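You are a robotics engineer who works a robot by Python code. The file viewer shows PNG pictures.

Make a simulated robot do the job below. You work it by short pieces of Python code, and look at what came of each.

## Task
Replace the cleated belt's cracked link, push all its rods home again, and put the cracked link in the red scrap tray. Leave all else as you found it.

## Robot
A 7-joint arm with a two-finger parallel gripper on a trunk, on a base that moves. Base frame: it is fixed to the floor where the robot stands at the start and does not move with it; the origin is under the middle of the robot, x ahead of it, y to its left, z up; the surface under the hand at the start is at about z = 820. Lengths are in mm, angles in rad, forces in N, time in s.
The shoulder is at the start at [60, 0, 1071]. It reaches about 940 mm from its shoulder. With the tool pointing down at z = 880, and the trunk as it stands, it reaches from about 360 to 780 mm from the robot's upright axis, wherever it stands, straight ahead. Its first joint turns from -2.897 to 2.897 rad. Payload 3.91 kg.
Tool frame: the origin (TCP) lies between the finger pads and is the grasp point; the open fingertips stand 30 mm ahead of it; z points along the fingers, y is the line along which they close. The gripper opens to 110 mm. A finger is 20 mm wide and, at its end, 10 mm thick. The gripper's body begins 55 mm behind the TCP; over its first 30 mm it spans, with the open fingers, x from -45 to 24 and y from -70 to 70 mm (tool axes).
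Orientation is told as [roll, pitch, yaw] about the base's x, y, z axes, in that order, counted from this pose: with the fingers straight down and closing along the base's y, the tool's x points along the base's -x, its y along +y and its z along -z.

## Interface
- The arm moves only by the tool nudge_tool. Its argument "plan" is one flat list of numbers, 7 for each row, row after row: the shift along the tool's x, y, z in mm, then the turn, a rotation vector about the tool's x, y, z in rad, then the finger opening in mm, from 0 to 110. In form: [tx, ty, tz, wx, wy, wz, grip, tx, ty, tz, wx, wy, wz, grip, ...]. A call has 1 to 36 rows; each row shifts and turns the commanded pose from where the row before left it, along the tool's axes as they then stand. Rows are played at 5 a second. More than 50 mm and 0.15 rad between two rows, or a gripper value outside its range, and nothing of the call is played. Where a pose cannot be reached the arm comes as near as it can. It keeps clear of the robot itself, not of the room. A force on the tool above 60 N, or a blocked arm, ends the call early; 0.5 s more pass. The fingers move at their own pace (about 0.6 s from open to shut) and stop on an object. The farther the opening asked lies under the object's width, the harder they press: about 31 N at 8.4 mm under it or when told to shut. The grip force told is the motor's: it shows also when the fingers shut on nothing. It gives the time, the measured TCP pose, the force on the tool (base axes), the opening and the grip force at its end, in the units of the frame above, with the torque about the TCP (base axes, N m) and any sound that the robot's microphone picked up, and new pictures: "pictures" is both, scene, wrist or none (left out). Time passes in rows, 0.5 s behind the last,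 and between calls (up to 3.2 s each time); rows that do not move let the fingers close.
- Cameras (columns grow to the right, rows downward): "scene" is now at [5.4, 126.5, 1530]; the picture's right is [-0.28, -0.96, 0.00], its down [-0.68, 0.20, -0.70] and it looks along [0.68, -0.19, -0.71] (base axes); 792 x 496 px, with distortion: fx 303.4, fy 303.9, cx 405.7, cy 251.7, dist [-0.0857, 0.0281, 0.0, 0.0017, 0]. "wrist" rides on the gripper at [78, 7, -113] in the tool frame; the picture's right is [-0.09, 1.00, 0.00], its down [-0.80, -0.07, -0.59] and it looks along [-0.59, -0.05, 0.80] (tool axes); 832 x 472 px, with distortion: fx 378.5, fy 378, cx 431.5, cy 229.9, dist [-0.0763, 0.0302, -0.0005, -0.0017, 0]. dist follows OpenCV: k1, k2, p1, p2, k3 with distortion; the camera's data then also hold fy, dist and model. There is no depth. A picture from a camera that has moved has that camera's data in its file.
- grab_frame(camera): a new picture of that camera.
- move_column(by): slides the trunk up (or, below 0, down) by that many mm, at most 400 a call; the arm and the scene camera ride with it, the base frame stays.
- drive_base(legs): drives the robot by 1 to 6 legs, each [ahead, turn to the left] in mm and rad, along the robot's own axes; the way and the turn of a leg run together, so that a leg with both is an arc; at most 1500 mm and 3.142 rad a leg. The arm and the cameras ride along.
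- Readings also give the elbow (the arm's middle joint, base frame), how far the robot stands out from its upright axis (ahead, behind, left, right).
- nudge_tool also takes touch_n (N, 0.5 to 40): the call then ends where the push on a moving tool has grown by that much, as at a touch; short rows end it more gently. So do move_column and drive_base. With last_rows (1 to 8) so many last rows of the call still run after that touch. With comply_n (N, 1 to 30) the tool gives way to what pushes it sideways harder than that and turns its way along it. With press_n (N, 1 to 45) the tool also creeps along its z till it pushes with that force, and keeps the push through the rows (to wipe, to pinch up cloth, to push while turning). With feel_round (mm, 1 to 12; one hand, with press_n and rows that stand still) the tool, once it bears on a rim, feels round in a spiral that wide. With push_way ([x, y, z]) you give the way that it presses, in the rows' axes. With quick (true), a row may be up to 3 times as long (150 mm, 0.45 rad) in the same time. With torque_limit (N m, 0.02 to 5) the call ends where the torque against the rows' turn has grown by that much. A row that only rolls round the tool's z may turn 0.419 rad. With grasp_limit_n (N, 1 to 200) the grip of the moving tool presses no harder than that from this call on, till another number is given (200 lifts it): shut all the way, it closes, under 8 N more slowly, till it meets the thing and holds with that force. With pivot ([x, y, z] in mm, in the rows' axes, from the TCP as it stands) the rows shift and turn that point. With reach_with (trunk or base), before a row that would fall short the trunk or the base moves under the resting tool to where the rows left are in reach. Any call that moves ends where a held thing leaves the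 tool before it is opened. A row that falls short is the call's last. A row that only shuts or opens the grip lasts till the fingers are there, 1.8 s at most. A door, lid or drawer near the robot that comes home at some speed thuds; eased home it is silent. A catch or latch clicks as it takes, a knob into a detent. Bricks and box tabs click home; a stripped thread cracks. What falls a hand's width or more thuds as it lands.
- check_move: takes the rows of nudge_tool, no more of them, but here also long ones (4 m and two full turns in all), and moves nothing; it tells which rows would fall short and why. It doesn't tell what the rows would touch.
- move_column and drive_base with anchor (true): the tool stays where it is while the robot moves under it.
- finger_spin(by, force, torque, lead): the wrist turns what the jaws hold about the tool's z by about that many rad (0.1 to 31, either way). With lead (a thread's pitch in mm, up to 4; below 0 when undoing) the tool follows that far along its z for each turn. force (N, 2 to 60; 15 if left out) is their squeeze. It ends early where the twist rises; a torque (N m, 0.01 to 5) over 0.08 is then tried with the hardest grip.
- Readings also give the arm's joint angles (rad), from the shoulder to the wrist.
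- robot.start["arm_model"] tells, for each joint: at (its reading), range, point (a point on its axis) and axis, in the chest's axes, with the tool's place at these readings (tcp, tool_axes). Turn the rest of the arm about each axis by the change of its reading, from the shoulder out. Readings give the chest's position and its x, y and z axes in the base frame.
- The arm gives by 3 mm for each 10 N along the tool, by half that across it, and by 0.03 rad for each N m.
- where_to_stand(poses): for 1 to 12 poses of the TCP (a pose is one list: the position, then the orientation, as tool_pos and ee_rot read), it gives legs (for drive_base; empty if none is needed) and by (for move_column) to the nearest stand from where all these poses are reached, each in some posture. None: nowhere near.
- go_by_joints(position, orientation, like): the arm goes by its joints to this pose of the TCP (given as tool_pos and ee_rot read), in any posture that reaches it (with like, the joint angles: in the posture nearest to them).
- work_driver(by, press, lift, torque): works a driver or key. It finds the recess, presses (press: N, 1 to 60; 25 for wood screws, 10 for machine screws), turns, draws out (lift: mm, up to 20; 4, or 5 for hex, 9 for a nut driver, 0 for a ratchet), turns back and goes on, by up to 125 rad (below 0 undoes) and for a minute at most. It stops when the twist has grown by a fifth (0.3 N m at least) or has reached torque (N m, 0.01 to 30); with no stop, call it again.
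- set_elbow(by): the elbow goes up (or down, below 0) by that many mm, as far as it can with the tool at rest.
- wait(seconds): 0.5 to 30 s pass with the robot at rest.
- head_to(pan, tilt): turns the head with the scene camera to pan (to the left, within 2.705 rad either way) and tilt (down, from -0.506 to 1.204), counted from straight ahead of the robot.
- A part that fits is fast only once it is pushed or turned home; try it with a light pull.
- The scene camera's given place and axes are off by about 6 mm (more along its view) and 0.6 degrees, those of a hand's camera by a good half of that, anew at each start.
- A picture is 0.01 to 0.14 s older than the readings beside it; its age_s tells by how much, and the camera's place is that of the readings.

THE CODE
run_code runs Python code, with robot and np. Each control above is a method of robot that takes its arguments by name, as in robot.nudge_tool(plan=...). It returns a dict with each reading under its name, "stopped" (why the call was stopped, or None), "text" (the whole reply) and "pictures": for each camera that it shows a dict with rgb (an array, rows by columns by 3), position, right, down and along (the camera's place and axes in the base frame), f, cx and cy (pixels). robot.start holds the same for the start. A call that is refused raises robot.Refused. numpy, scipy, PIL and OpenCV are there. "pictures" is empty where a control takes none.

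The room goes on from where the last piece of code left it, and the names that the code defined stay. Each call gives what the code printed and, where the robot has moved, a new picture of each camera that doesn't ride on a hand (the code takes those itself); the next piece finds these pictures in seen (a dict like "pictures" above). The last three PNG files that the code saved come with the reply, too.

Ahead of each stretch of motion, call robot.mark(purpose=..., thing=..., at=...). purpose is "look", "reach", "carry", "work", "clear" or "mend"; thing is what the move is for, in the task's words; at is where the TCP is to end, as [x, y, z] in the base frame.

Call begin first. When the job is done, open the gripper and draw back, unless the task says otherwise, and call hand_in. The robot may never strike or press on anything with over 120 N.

Request:
begin()

```text
The code runs in /workdir/runs/start0.
t: 0.0
tool_pos: [406.8, -237.5, 1142.5]
ee_rot: [0.001, 0.001, -0.001]
contact_force: [0.1, 0.6, 0.2]
moment: [-0.01, -0.01, -0.01]
opening: 109.9
finger_force: 0.1
joint angles: [0.586, 0.119, -0.017, 1.836, 0.002, 1.187, -0.604]
elbow: [126.6, -48.8, 1443.8]
trunk travel left (down, up): [-516.0, 94.0]
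robot x, y, heading: [-3.2, 2.1, -0.002]
stands out: [462.0, 250.0, 258.0, 308.0]
chest position: [-0.4, -0.0, 1070.4]
chest axes: [[1.0, 0.0, 0.0], [0.0, 1.0, 0.0], [0.0, 0.0, 1.0]]
head pan, tilt: [-0.281, 0.791]
at 0 s; pictures: scene
```

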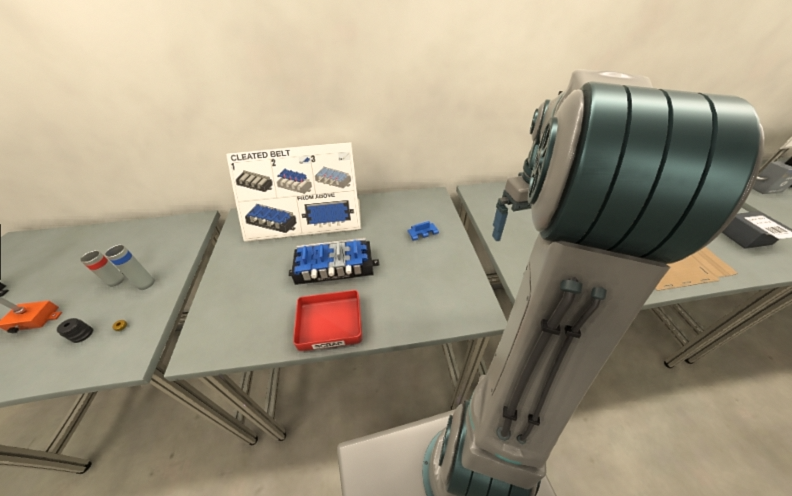

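```python
import numpy as np, cv2
from PIL import Image
print({k:(v if k not in('pictures',) else list(v)) for k,v in robot.start.items()})
s=robot.grab_frame(camera='scene'); w=robot.grab_frame(camera='wrist')
print(s.keys())
sp=s['pictures']['scene']; wp=w['pictures']['wrist']
print({k:v for k,v in sp.items() if k!='rgb'})
print({k:v for k,v in wp.items() if k!='rgb'})
def crop(p,x0,y0,x1,y1,k,name):
    im=Image.fromarray(p['rgb'][y0:y1,x0:x1]).resize(((x1-x0)*k,(y1-y0)*k),Image.BICUBIC); im.save(name)
crop(sp,215,130,375,250,7,'a.png')
crop(sp,270,205,460,365,6,'b.png')
Image.fromarray(wp['rgb']).save('c.png')
```

```text
{'stopped': None, 'text': 't: 0.0\ntool_pos: [406.8, -237.5, 1142.5]\nee_rot: [0.001, 0.001, -0.001]\ncontact_force: [0.1, 0.6, 0.2]\nmoment: [-0.01, -0.01, -0.01]\nopening: 109.9\nfinger_force: 0.1\njoint angles: [0.586, 0.119, -0.017, 1.836, 0.002, 1.187, -0.604]\nelbow: [126.6, -48.8, 1443.8]\ntrunk travel left (down, up): [-516.0, 94.0]\nrobot x, y, heading: [-3.2, 2.1, -0.002]\nstands out: [462.0, 250.0, 258.0, 308.0]\nchest position: [-0.4, -0.0, 1070.4]\nchest axes: [[1.0, 0.0, 0.0], [0.0, 1.0, 0.0], [0.0, 0.0, 1.0]]\nhead pan, tilt: [-0.281, 0.791]', 't': 0.0, 'tool_pos': [406.8, -237.5, 1142.5], 'ee_rot': [0.001, 0.001, -0.001], 'contact_force': [0.1, 0.6, 0.2], 'moment': [-0.01, -0.01, -0.01], 'opening': 109.9, 'finger_force': 0.1, 'joint angles': [0.586, 0.119, -0.017, 1.836, 0.002, 1.187, -0.604], 'elbow': [126.6, -48.8, 1443.8], 'trunk travel left (down, up)': [-516.0, 94.0], 'robot x, y, heading': [-3.2, 2.1, -0.002], 'stands out': [462.0, 250.0, 258.0, 308.0], 'chest position': [-0.4, -0.0, 1070.4], 'chest axes': [[1.0, 0.0, 0.0], [0.0, 1.0, 0.0], [0.0, 0.0, 1.0]], 'head pan, tilt': [-0.281, 0.791], 'pictures': ['scene', 'wrist'], 'arm_model':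 {'at': [0.58608, 0.11868, -0.0171, 1.83696, 0.00209, 1.18595, -0.60388], 'range': [[-2.86234, 2.86234], [-1.46608, 2.05949], [-2.56563, 2.56563], [0.03491, 2.56563], [-2.86234, 2.86234], [-2.00713, 2.00713], [-3.00197, 3.00197]], 'point': [[60.0, 0.0, -159.9], [60.0, 0.0, 0.1], [71.2, -7.5, 113.3], [128.3, -46.2, 372.9], [225.5, -113.1, 365.9], [407.1, -238.4, 276.6], [407.1, -238.4, 206.6]], 'axis': [[0.0, 0.0, -1.0], [0.553, 0.8332, 0.0], [0.0986, -0.0654, 0.993], [0.5671, 0.8236, -0.002], [0.763, -0.5263, -0.3753], [0.5678, 0.8232, 0.0], [0.0001, -0.0001, -1.0]], 'slides': [False, False, False, False, False, False, False], 'tcp': [407.1, -238.4, 71.6], 'tool_axes': [[-1.0, -0.0001, -0.0001], [-0.0001, 1.0, -0.0001], [0.0001, -0.0001, -1.0]]}}
dict_keys(['stopped', 'text', 'taken', 'pictures'])
{'position': array([   5.4,  126.5, 1530. ]), 'right': array([-0.2766, -0.961 ,  0.    ]), 'down': array([-0.6835,  0.1968, -0.7029]), 'along': array([ 0.6755, -0.1944, -0.7113]), 'f': 303.4, 'cx': 405.7, 'cy': 251.7, 'fy': 303.9, 'dist': array([-0.0857,  0.0281,  0.    ,  0.0017,  0.    ]), 'model': 'radial', 'age_s': 0.119}
{'position': array([ 328.9, -230.6, 1255.1]), 'right': array([0.0871, 0.9962, 0.0011]), 'down': array([ 0.8009, -0.0707,  0.5946]), 'along': array([ 0.5924, -0.0509, -0.804 ]), 'f': 378.5, 'cx': 431.5, 'cy': 229.9, 'fy': 378.0, 'dist': array([-0.0763,  0.0302, -0.0005, -0.0017,  0.    ]), 'model': 'radial', 'age_s': 0.14}
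at 0 s; pictures: a.png, b.png, c.png
```

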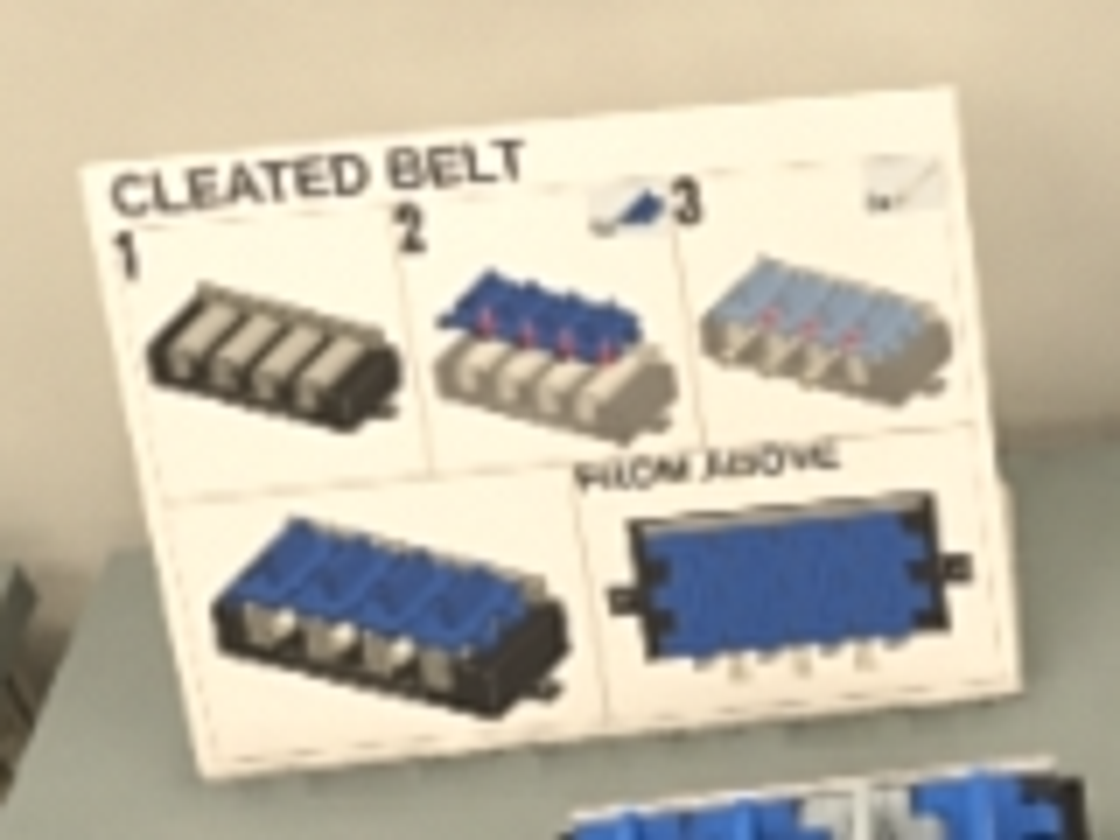

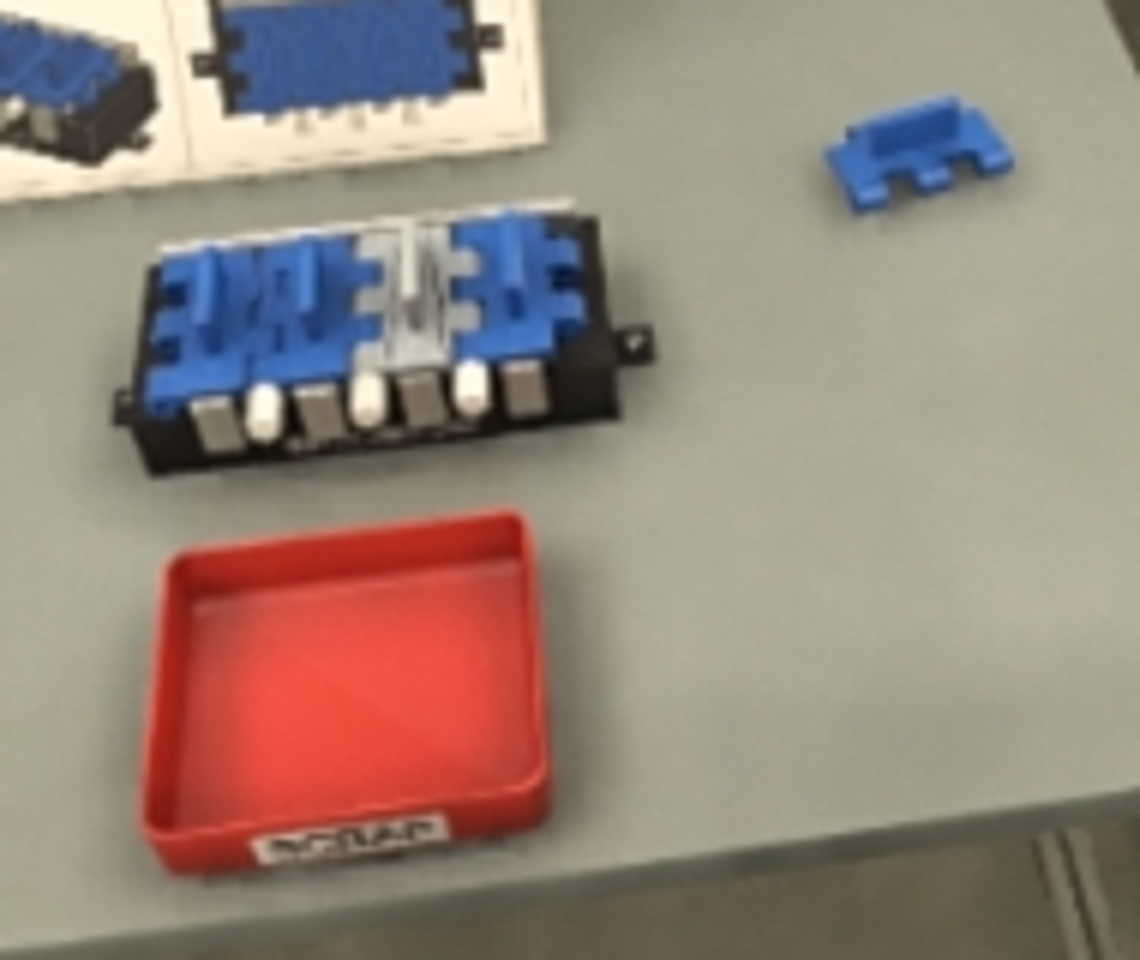

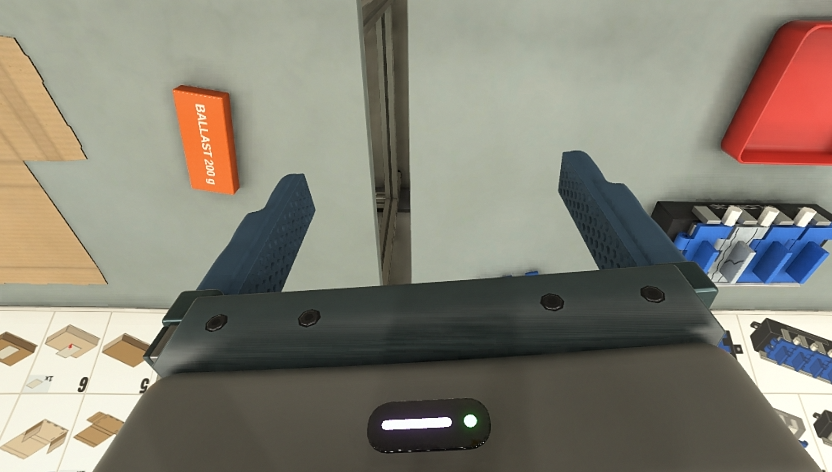

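```python
from scipy.spatial.transform import Rotation as Rot
def K(p): return np.array([[p['f'],0,p['cx']],[0,p['fy'],p['cy']],[0,0,1.]])
def ray(p,u,v):
    n=cv2.undistortPointsIter(np.array([[[u,v]]],float),K(p),np.array(p['dist'],float),None,None,(3,100,1e-9))[0,0]
    d=n[0]*np.array(p['right'])+n[1]*np.array(p['down'])+np.array(p['along']); return d/np.linalg.norm(d)
def onz(p,u,v,z):
    d=ray(p,u,v); o=np.array(p['position']); return o+d*(z-o[2])/d[2]
def proj(p,X):
    X=np.atleast_2d(X)-np.array(p['position']); R=np.array([p['right'],p['down'],p['along']])
    c=X@R.T
    return cv2.projectPoints(c.reshape(-1,1,3),np.zeros(3),np.zeros(3),K(p),np.array(p['dist'],float))[0].reshape(-1,2)
def tri(obs):
    A=np.zeros((3,3));b=np.zeros(3)
    for p,u,v in obs:
        d=ray(p,u,v);M=np.eye(3)-np.outer(d,d);A+=M;b+=M@np.array(p['position'])
    X=np.linalg.solve(A,b)
    return X,[np.round(proj(p,X)[0]-[u,v],1) for p,u,v in obs]
np.set_printoptions(precision=1,suppress=True)
def bb(x,y): return (270+(x+.5)/6-.5,205+(y+.5)/6-.5)
for n,(x,y),z in [('base FL',(150,475),820),('base FR',(620,417),820),('tab L',(122,405),824),('tab R',(635,345),824),('trayFL',(165,872),820),('trayFR',(548,820),820),('tray rim BL',(175,555),850),('rimBR',(525,512),850),('rimFL',(145,830),850),('rimFR',(548,780),850),('spare',(920,160),828),('sheetR',(548,145),820),('tableedge',(0,950),820),('tableedge',(1140,790),820)]:
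    print(n,onz(sp,*bb(x,y),z))
crop(wp,640,180,832,300,6,'a.png')
crop(sp,280,230,390,295,10,'b.png')
crop(sp,395,210,450,250,16,'c.png')
```

```text
base FL [642.  292.3 820. ]
base FR [614.8  56.  820. ]
tab L [690.  304.3 824. ]
tab R [658.   38.6 824. ]
trayFL [420.3 293.7 820. ]
trayFR [401.4 132.3 820. ]
tray rim BL [563.4 275.4 850. ]
rimBR [544.  113.9 850. ]
rimFL [424.  293.9 850. ]
rimFR [402.8 128.7 850. ]
spare [ 751.6 -150.7  828. ]
sheetR [834.2  54.2 820. ]
tableedge [402.5 362.3 820. ]
tableedge [ 344.7 -116.6  820. ]
at 0 s; pictures: a.png, b.png, c.png
```

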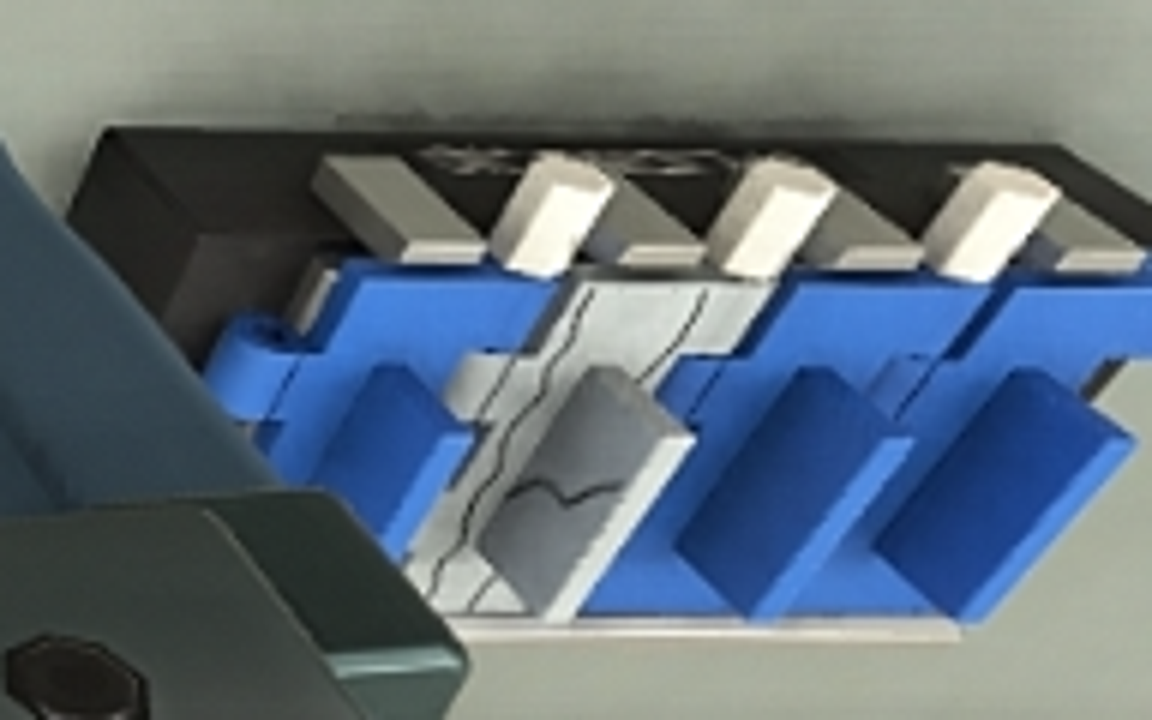

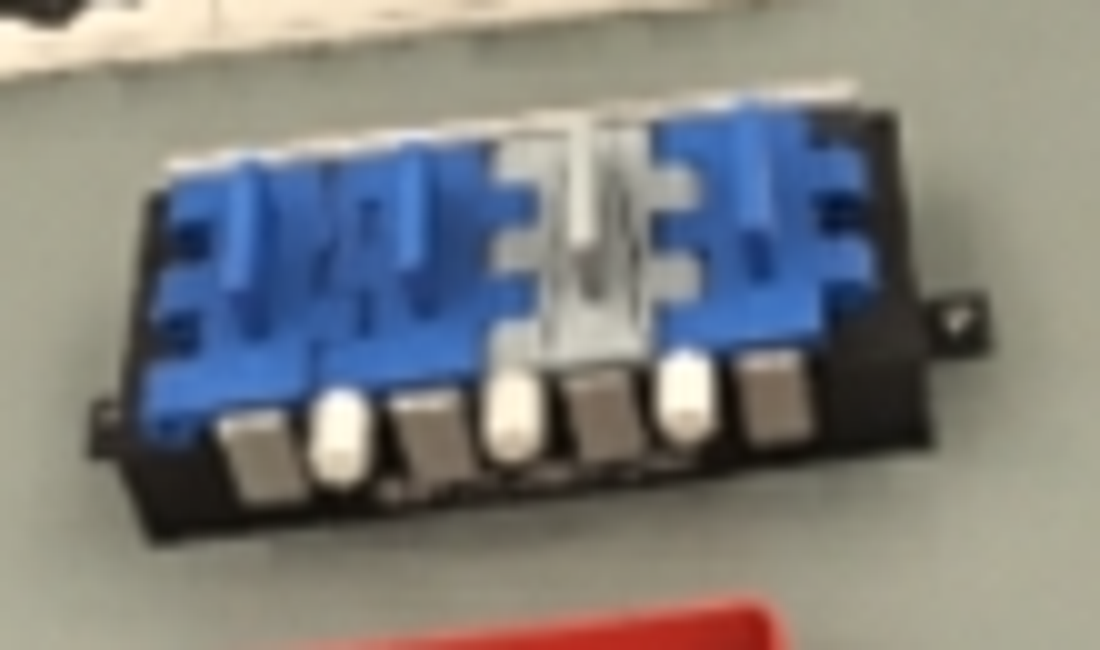

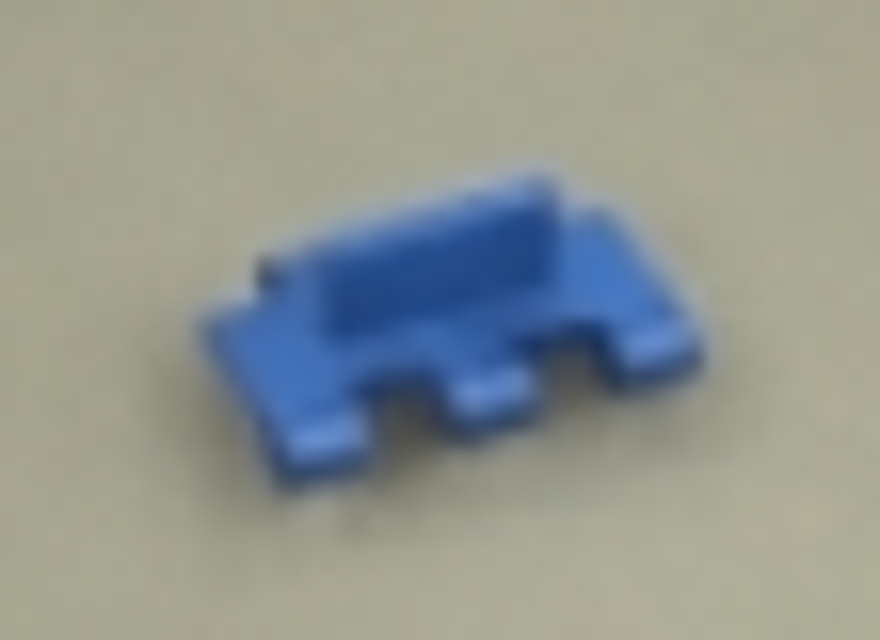

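```python
def cw(x,y): return (640+(x+.5)/6-.5,180+(y+.5)/6-.5)
def cs(x,y): return (280+(x+.5)/10-.5,230+(y+.5)/10-.5)
for n,a,b in [('base FR',(107,130),(935,445)),('base FL',(1058,146),(152,545)),('head3 end',(572,172),(690,422)),('head2 end',(795,175),(515,443)),('head1 end',(1018,180),(340,463)),('cleat3 near top',(682,434),(585,245)),('cleat3 far top',(558,620),(580,118)),('post4 top',(445,250),(772,358))]:
    print(n,*tri([(wp,*cw(*a)),(sp,*cs(*b))]))
R0=np.diag([-1.,1,-1])
def Rm(rpy): return Rot.from_euler('xyz',rpy).as_matrix()@R0
def rpy(R): return Rot.from_matrix(R@R0).as_euler('xyz')
print(robot.where_to_stand(poses=[[751,-151,865,0,0,1.3],[751,-151,950,0,0,1.3],[700,130,920,0,0,-0.11],[500,130,880,0,0,-0.11]])['text'])
print(robot.where_to_stand(poses=[[751,-151,865,0,0,-1.8]])['text'])
```

```text
base FR [621.4  56.1 820.3] [array([-1. , -3.7]), array([-0.6, -1.6])]
base FL [647.8 293.3 818.6] [array([-0.9, -3. ]), array([-0.5, -1.4])]
head3 end [606.6 127.5 869.9] [array([-1. , -3.9]), array([-0.6, -1.6])]
head2 end [612.1 177.6 869.8] [array([-1. , -3.6]), array([-0.5, -1.5])]
head1 end [618.  227.3 869.9] [array([-1. , -3.3]), array([-0.5, -1.4])]
cleat3 near top [651.5 146.6 904.2] [array([-0.9, -3.8]), array([-0.4, -1.6])]
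cleat3 far top [704.9 141.1 904.8] [array([-0.7, -3.5]), array([-0.3, -1.5])]
post4 top [618.9 100.6 876.8] [array([-1.1, -4.2]), array([-0.6, -1.8])]
legs: [[0.0, 0.464], [167.7, 0.0], [0.0, -0.464]]
by: 0.0
legs: [[0.0, 0.464], [167.7, 0.0], [0.0, -0.464]]
by: 0.0
at 0 s; pictures: scene
```

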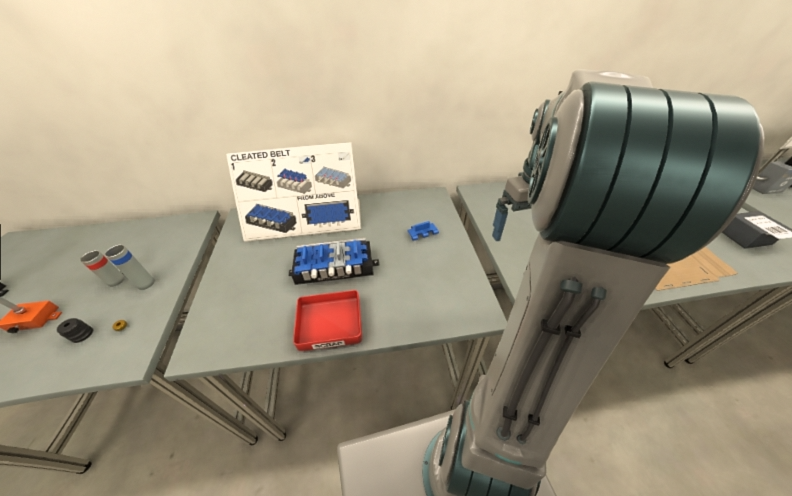

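```python
def cc(x,y): return (395+(x+.5)/16-.5,210+(y+.5)/16-.5)
A=onz(sp,*cc(318,255),860);B=onz(sp,*cc(550,178),860);print(A,B,np.arctan2(*(B-A)[[1,0]]))
A=onz(sp,*cc(280,485),824);B=onz(sp,*cc(703,365),824);print(A,B,np.arctan2(*(B-A)[[1,0]]))
A=onz(sp,*cc(200,318),835);B=onz(sp,*cc(605,210),835);print(A,B,np.arctan2(*(B-A)[[1,0]]))
last=robot.start
def pose(r=None):
    r=r or last
    return np.array(r['tool_pos'],float),Rm(r['ee_rot'])
def rows_from(p,R,pts):
    out=[]
    for q,Q,g in pts:
        out+=list(R.T@(np.array(q)-p))+list(Rot.from_matrix(R.T@Q).as_rotvec())+[float(g)]
        p,R=np.array(q,float),Q
    return [float(x) for x in out]
p,R=pose()
for tgt in ([751,-151,865,0,0,1.3],[751,-151,950,0,0,1.3],[751,-151,865,0,0,-1.8],[680,143,920,0,0,-0.11],[680,143,1000,0,0,-0.11],[500,140,890,0,0,-0.11]):
    print(tgt,robot.check_move(plan=rows_from(p,R,[(tgt[:3],Rm(tgt[3:]),40)]))['text'])
```

```text
[ 753.7 -119.6  860. ] [ 764.3 -175.4  860. ] -1.3829950783164802
[ 724.3 -102.8  824. ] [ 735.4 -202.7  824. ] -1.4600462189967633
[768.6 -97.9 835. ] [ 778.7 -194.7  835. ] -1.4670606351841688
[751, -151, 865, 0, 0, 1.3] every row is in reach
[751, -151, 950, 0, 0, 1.3] every row is in reach
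[751, -151, 865, 0, 0, -1.8] every row is in reach
[680, 143, 920, 0, 0, -0.11] every row is in reach
[680, 143, 1000, 0, 0, -0.11] every row is in reach
[500, 140, 890, 0, 0, -0.11] every row is in reach
at 0 s; pictures: scene
```

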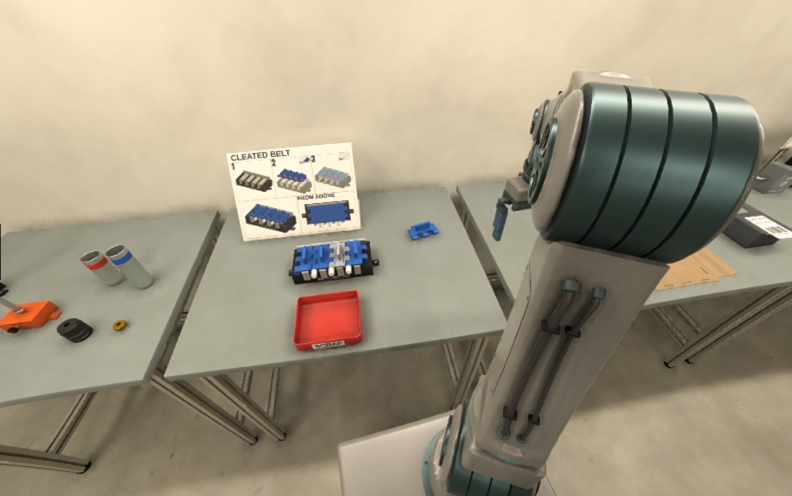

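```python
from scipy.spatial.transform import Slerp
from scipy.interpolate import PchipInterpolator
shots={}
cmd={'p':pose()[0],'R':pose()[1],'g':110.}
def prof(n):
    # eased fractions, n rows
    if n<=2: return np.arange(1,n+1)/n
    w=np.minimum(1,np.minimum(np.arange(n)+1,n-np.arange(n))/min(3,(n+1)//2)); return np.cumsum(w)/w.sum()
def path(way,step=42,rstep=0.13,blend=0,start=None):
    # way: list of (p,R,g); corners rounded by blend mm
    p0,R0_,g0=start or (cmd['p'],cmd['R'],cmd['g'])
    P=[np.array(p0,float)]+[np.array(w[0],float) for w in way]; Q=[R0_]+[w[1] for w in way]; G=[g0]+[w[2] for w in way]
    L=[max(np.linalg.norm(P[i+1]-P[i])/step,Rot.from_matrix(Q[i].T@Q[i+1]).magnitude()/rstep,1e-3) for i in range(len(way))]
    S=np.r_[0,np.cumsum(L)]
    sl=Slerp(S,Rot.from_matrix(Q)); P=np.array(P)
    def pos(s):
        for i in range(1,len(S)-1):
            if blend>0:
                b0=min(blend/max(np.linalg.norm(P[i]-P[i-1]),1e-6),.5)*L[i-1]; b1=min(blend/max(np.linalg.norm(P[i+1]-P[i]),1e-6),.5)*L[i]
                if S[i]-b0<s<S[i]+b1:
                    t=(s-S[i]+b0)/(b0+b1); lin=lambda x:np.array([np.interp(x,S,P[:,k]) for k in range(3)])
                    return (1-t)**2*lin(S[i]-b0)+2*t*(1-t)*P[i]+t*t*lin(S[i]+b1)
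        return np.array([np.interp(s,S,P[:,k]) for k in range(3)])
    n=1
    while True:
        f=prof(n)
        if np.max(np.diff(np.r_[0,f]))*S[-1]<=1.0001: break
        n+=1
    return [(pos(s),sl(min(s,S[-1])).as_matrix(),np.interp(s,S,G)) for s in f*S[-1]]
def show(r):
    print('t',r['t'],'pos',r['tool_pos'],'rot',r['ee_rot'],'F',r['contact_force'],'M',r['moment'],'open',r['opening'],'grip',r['finger_force'],'stopped',r['stopped'],{k:v for k,v in r.items() if 'sound' in k or 'heard' in k})
def play(pts,name=None,**kw):
    global last
    plan=rows_from(cmd['p'],cmd['R'],pts)
    r=robot.nudge_tool(plan=plan,**kw); last=r
    if r['stopped'] or any(k in kw for k in('comply_n','press_n')):
        cmd['p'],cmd['R']=pose(r); print(r['text'])
    else:
        cmd['p'],cmd['R']=np.array(pts[-1][0],float),pts[-1][1]
    cmd['g']=float(pts[-1][2])
    show(r); print('cmd',cmd['p'])
    if name: snap(name)
    return r
def snap(name):
    w=robot.grab_frame(camera='wrist')['pictures']['wrist']; w['tcp']=pose(); shots[name]=w
    Image.fromarray(w['rgb']).resize((1664,944),Image.BICUBIC).save('w.png'); return w
YAW=-0.114
robot.mark(purpose='reach',thing='rod on the right of the cracked link',at=[612,127,1000])
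r=play(path([([612,127,1000],Rm([0,0,YAW]),100)]),'a1')
print(r['text'])
```

```text
t 3.5 pos [612.0, 127.9, 999.2] rot [0.0, 0.001, -0.114] F [-0.1, -1.2, -0.4] M [-0.01, 0.0, 0.01] open 99.7 grip 0.2 stopped None {}
cmd [ 612.  127. 1000.]
t: 3.5
tool_pos: [612.0, 127.9, 999.2]
ee_rot: [0.0, 0.001, -0.114]
contact_force: [-0.1, -1.2, -0.4]
moment: [-0.01, 0.0, 0.01]
opening: 99.7
finger_force: 0.2
joint angles: [-0.108, 0.621, 0.173, 1.518, -0.119, 1.014, 0.428]
elbow: [309.5, 33.1, 1356.3]
joints allow a turn about the tool's z of: [3.316, -4.014]
trunk travel left (down, up): [-516.0, 94.0]
robot x, y, heading: [-3.2, 2.1, -0.002]
stands out: [665.0, 250.0, 258.0, 258.0]
chest position: [-0.3, 0.2, 1070.4]
chest axes: [[1.0, 0.0, -0.0001], [0.0, 1.0, -0.0001], [0.0001, 0.0001, 1.0]]
head pan, tilt: [-0.281, 0.791]
at 3 s; pictures: scene, w.png
```

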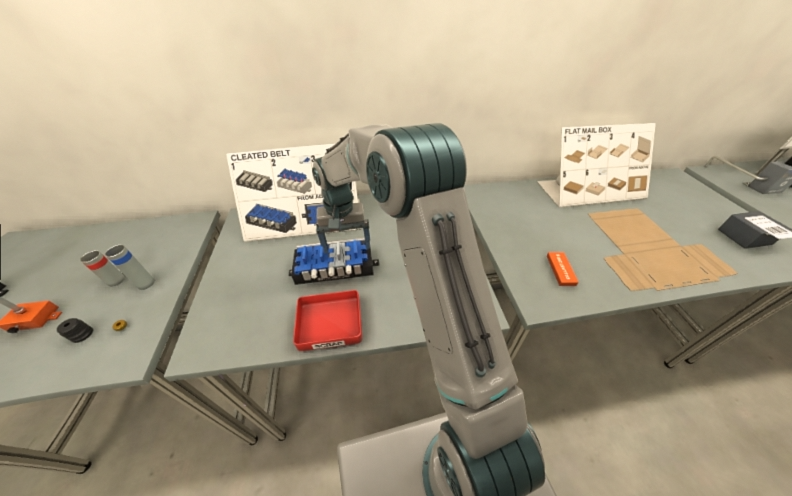

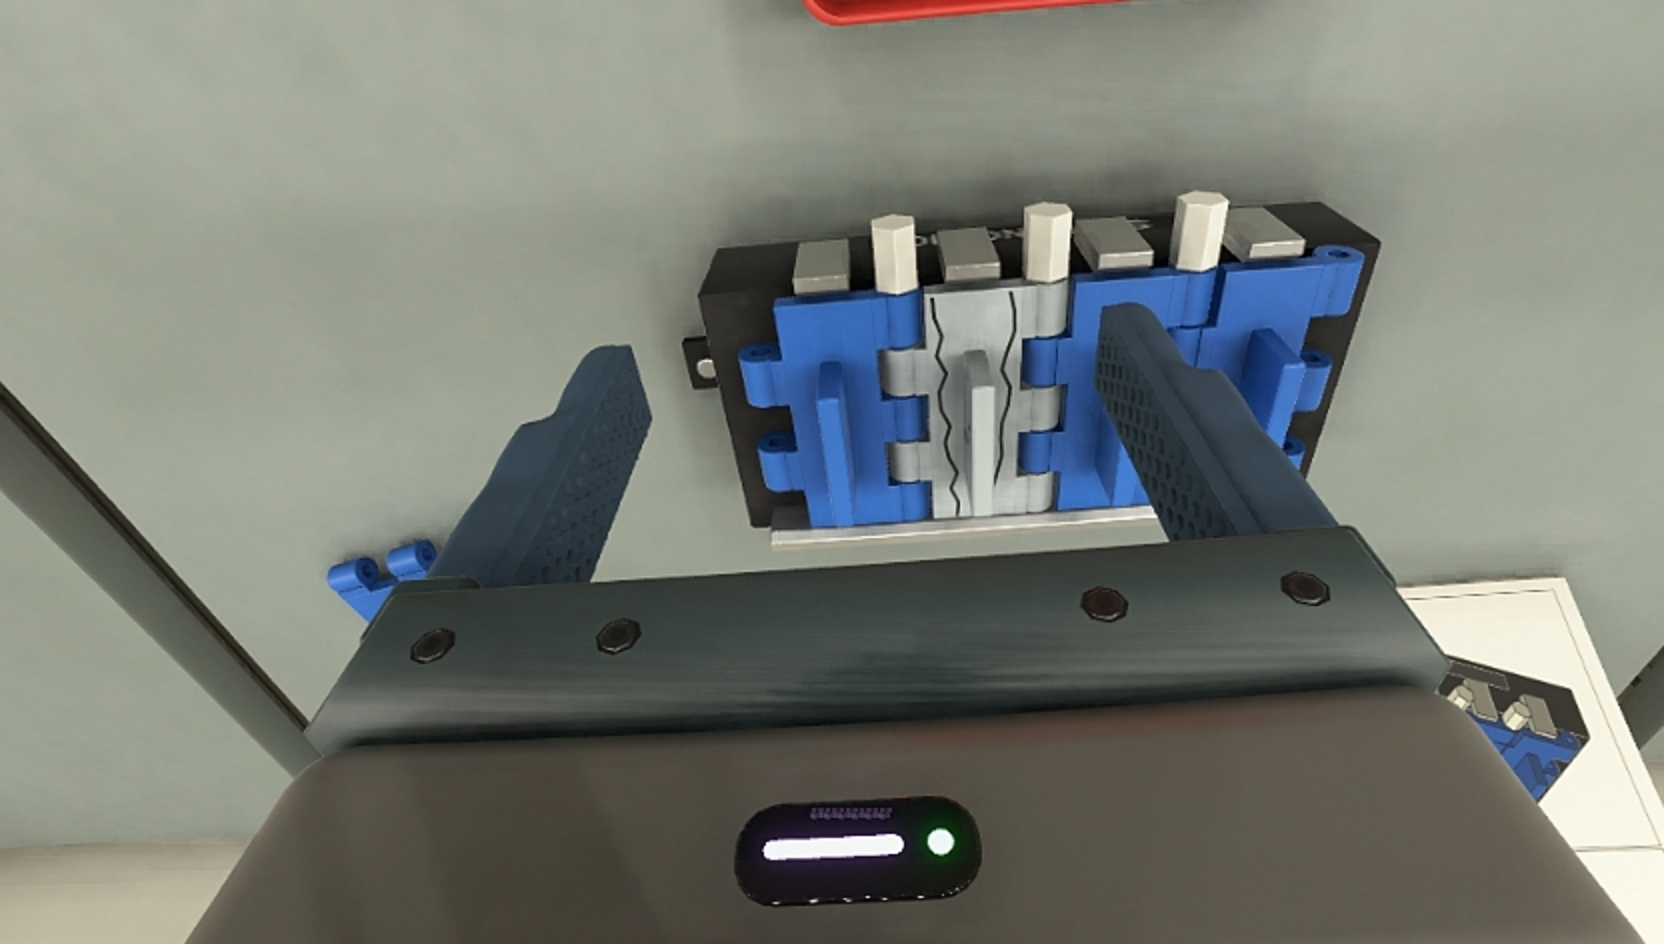

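```python
from PIL import ImageDraw
def zoom(p,x0,y0,x1,y1,k,name,pts=None,lines=None,grid=10,gam=1.0):
    a=p['rgb'][y0:y1,x0:x1]
    if gam!=1: a=(255*(a/255.)**gam).astype(np.uint8)
    im=Image.fromarray(a).resize(((x1-x0)*k,(y1-y0)*k),Image.BICUBIC); d=ImageDraw.Draw(im)
    T=lambda u,v:((u-x0+.5)*k,(v-y0+.5)*k)
    if grid:
        for u in range((x0//grid+1)*grid,x1,grid):
            x=T(u,0)[0]; d.line([x,0,x,8],fill=(255,0,0)); d.text((x+2,8),str(u),fill=(255,0,0))
        for v in range((y0//grid+1)*grid,y1,grid):
            y=T(0,v)[1]; d.line([0,y,8,y],fill=(255,0,0)); d.text((10,y-5),str(v),fill=(255,0,0))
    if pts is not None:
        for u,v in pts:
            x,y=T(u,v); d.ellipse([x-2,y-2,x+2,y+2],fill=(255,0,255))
    if lines is not None:
        for l in lines: d.line([T(*q) for q in l],fill=(255,0,0),width=1)
    im.save(name)
def avg(name,n=4):
    fr=[robot.grab_frame(camera='wrist')['pictures']['wrist'] for _ in range(n)]
    w=fr[-1]; w['rgb']=np.mean([f['rgb'] for f in fr],0).round().astype(np.uint8); w['tcp']=pose(); shots[name]=w; return w
a1=avg('a1')
print({k:v for k,v in a1.items() if k!='rgb'})
zoom(a1,385,90,545,200,9,'a.png')
zoom(a1,500,85,700,200,8,'b.png')
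zoom(a1,360,165,590,285,7,'c.png')
```

```text
{'position': array([ 534.2,  142.8, 1111.3]), 'right': array([ 0.2,  1. , -0. ]), 'down': array([ 0.8, -0.2,  0.6]), 'along': array([ 0.6, -0.1, -0.8]), 'f': 378.5, 'cx': 431.5, 'cy': 229.9, 'fy': 378.0, 'dist': array([-0.1,  0. , -0. , -0. ,  0. ]), 'model': 'radial', 'age_s': 0.112, 'tcp': (array([612. , 127.9, 999.2]), array([[-1. ,  0.1, -0. ],
       [ 0.1,  1. ,  0. ],
       [ 0. ,  0. , -1. ]]))}
at 3 s; pictures: a.png, b.png, c.png
```

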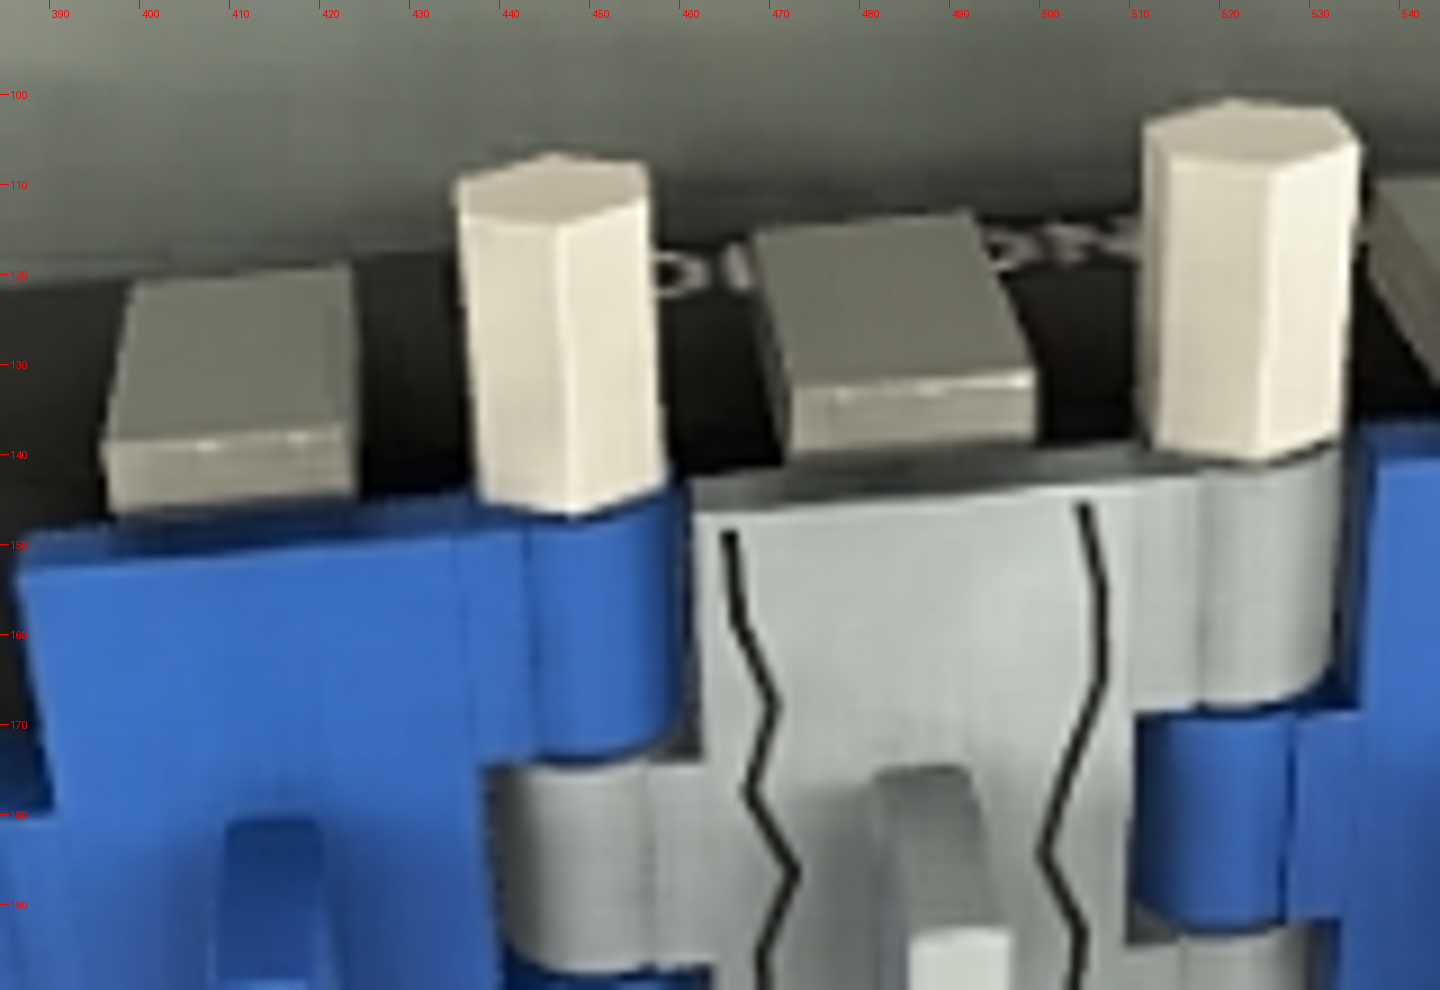

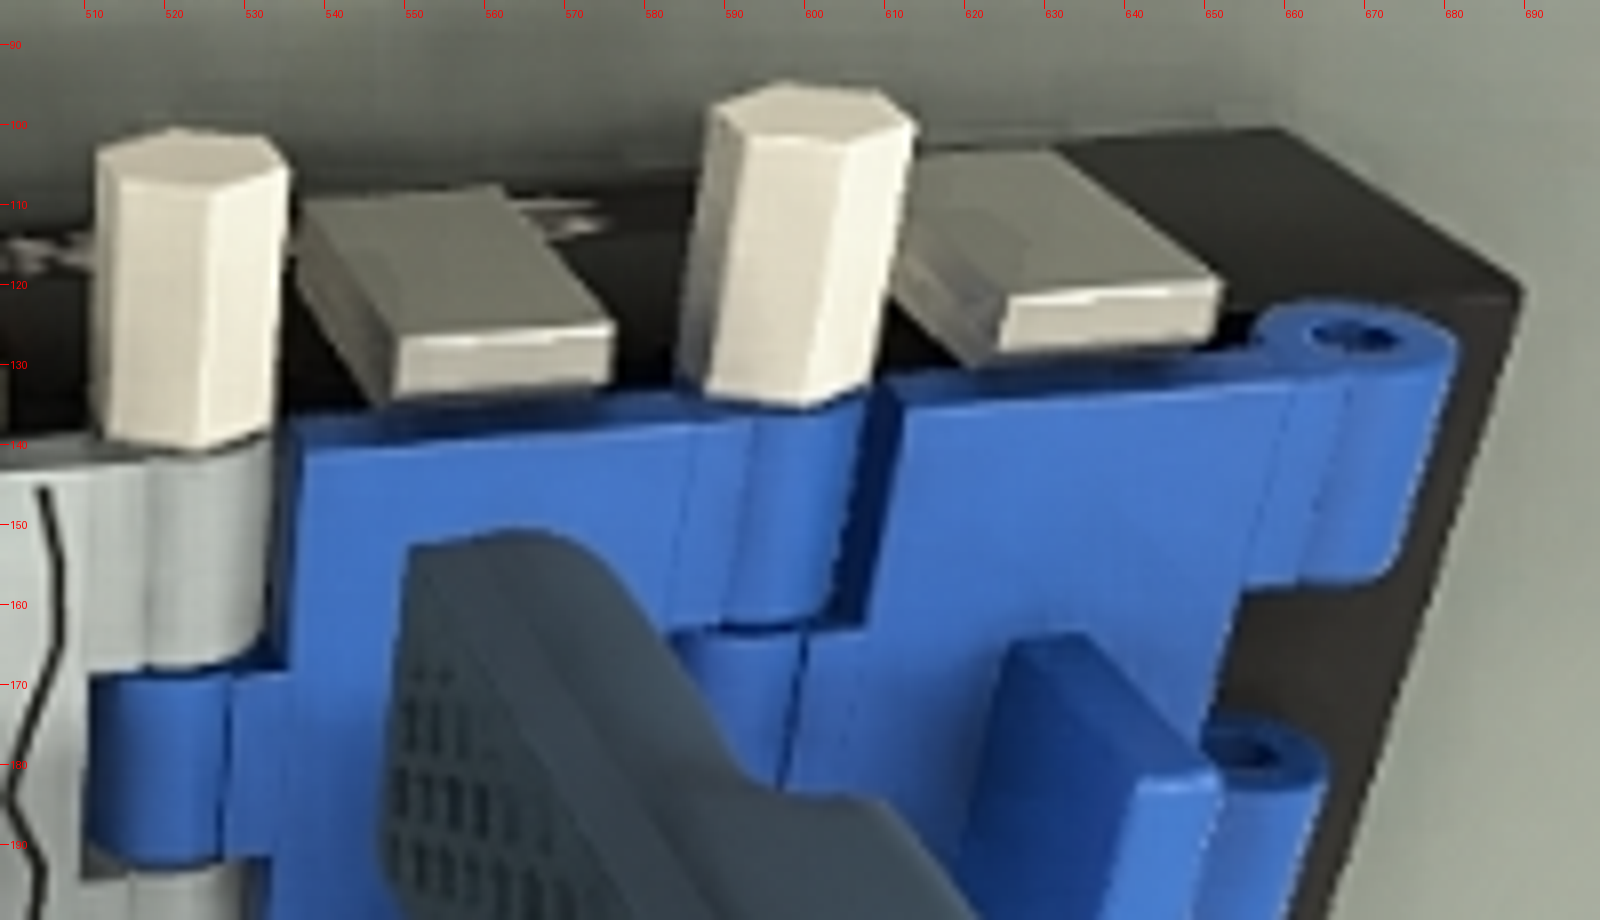

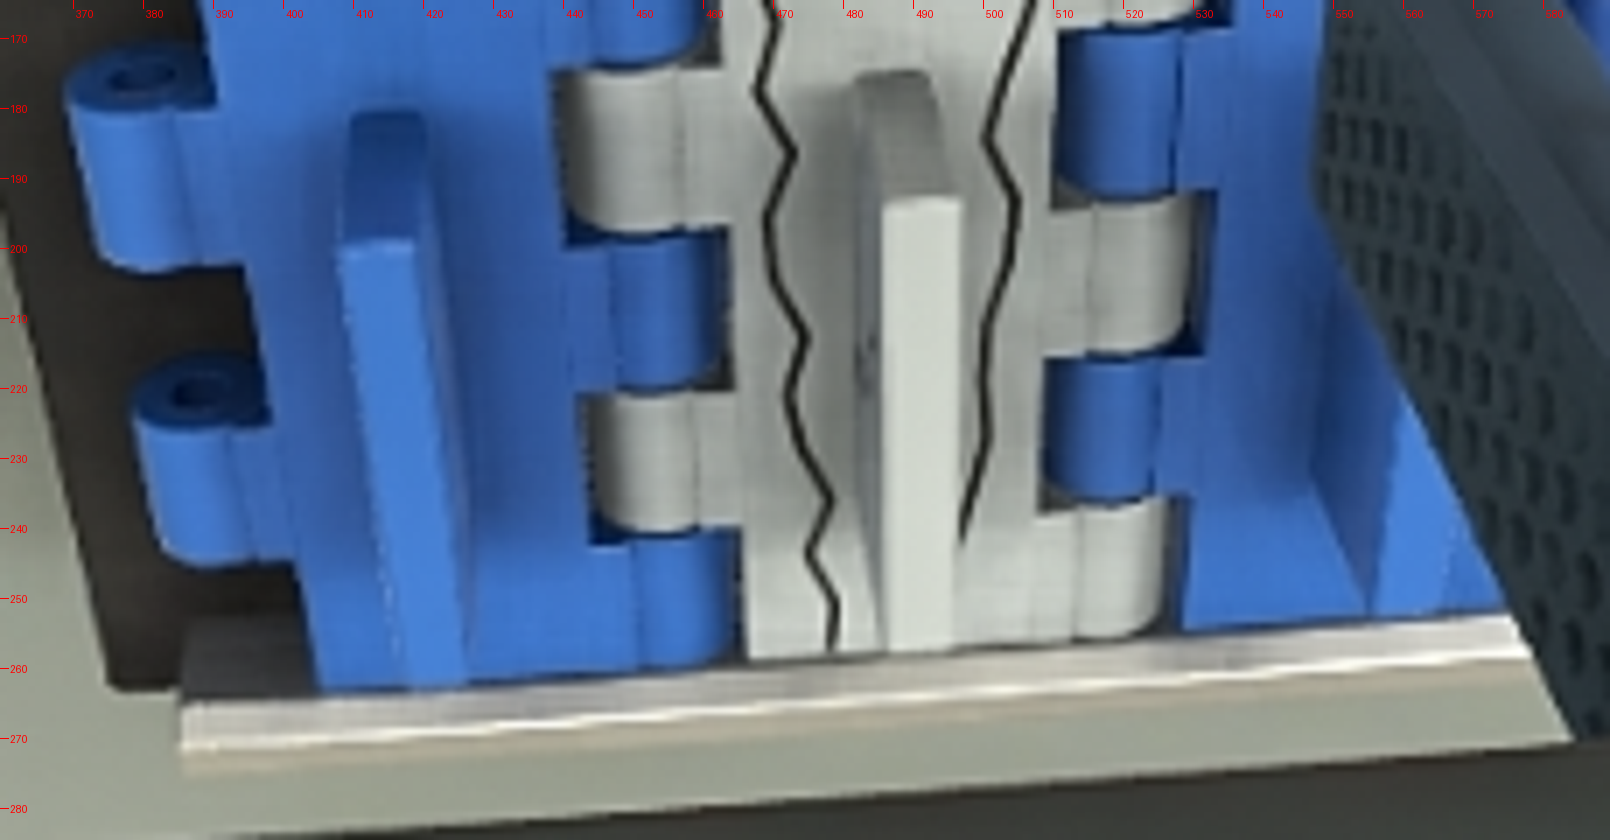

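```python
wp['tcp']=pose(robot.start); shots['s0']=wp
def toolpts(p,X): 
    t,R=p['tcp']; return t+np.atleast_2d(X)@R.T
def fing(p,op):
    L=[]
    for s in(-1,1):
        y=s*op/2
        L.append(proj(p,toolpts(p,[[10,y,-20],[10,y,30],[-10,y,30],[-10,y,-20]])))
        L.append(proj(p,toolpts(p,[[10,y,30],[10,y+s*10,30],[10,y+s*10,15]])))
    return L
zoom(a1,220,160,340,300,7,'a.png',lines=fing(a1,99.7))
zoom(a1,535,140,655,280,7,'b.png',lines=fing(a1,99.7))
zoom(wp,540,140,660,280,7,'c.png',lines=fing(wp,109.9))
t,R=a1['tcp']; np.set_printoptions(precision=3,suppress=True)
print(R.T@(a1['position']-t),R.T@a1['right'],R.T@a1['down'],R.T@a1['along'])
t,R=wp['tcp']
print(R.T@(wp['position']-t),R.T@wp['right'],R.T@wp['down'],R.T@wp['along'])
```

```text
[  79.102    5.953 -112.021] [-0.088  0.996  0.001] [-0.801 -0.071 -0.594] [-0.592 -0.053  0.805]
[  78.019    6.935 -112.515] [-0.086  0.996 -0.   ] [-0.8   -0.069 -0.595] [-0.593 -0.051  0.803]
at 3 s; pictures: a.png, b.png, c.png
```

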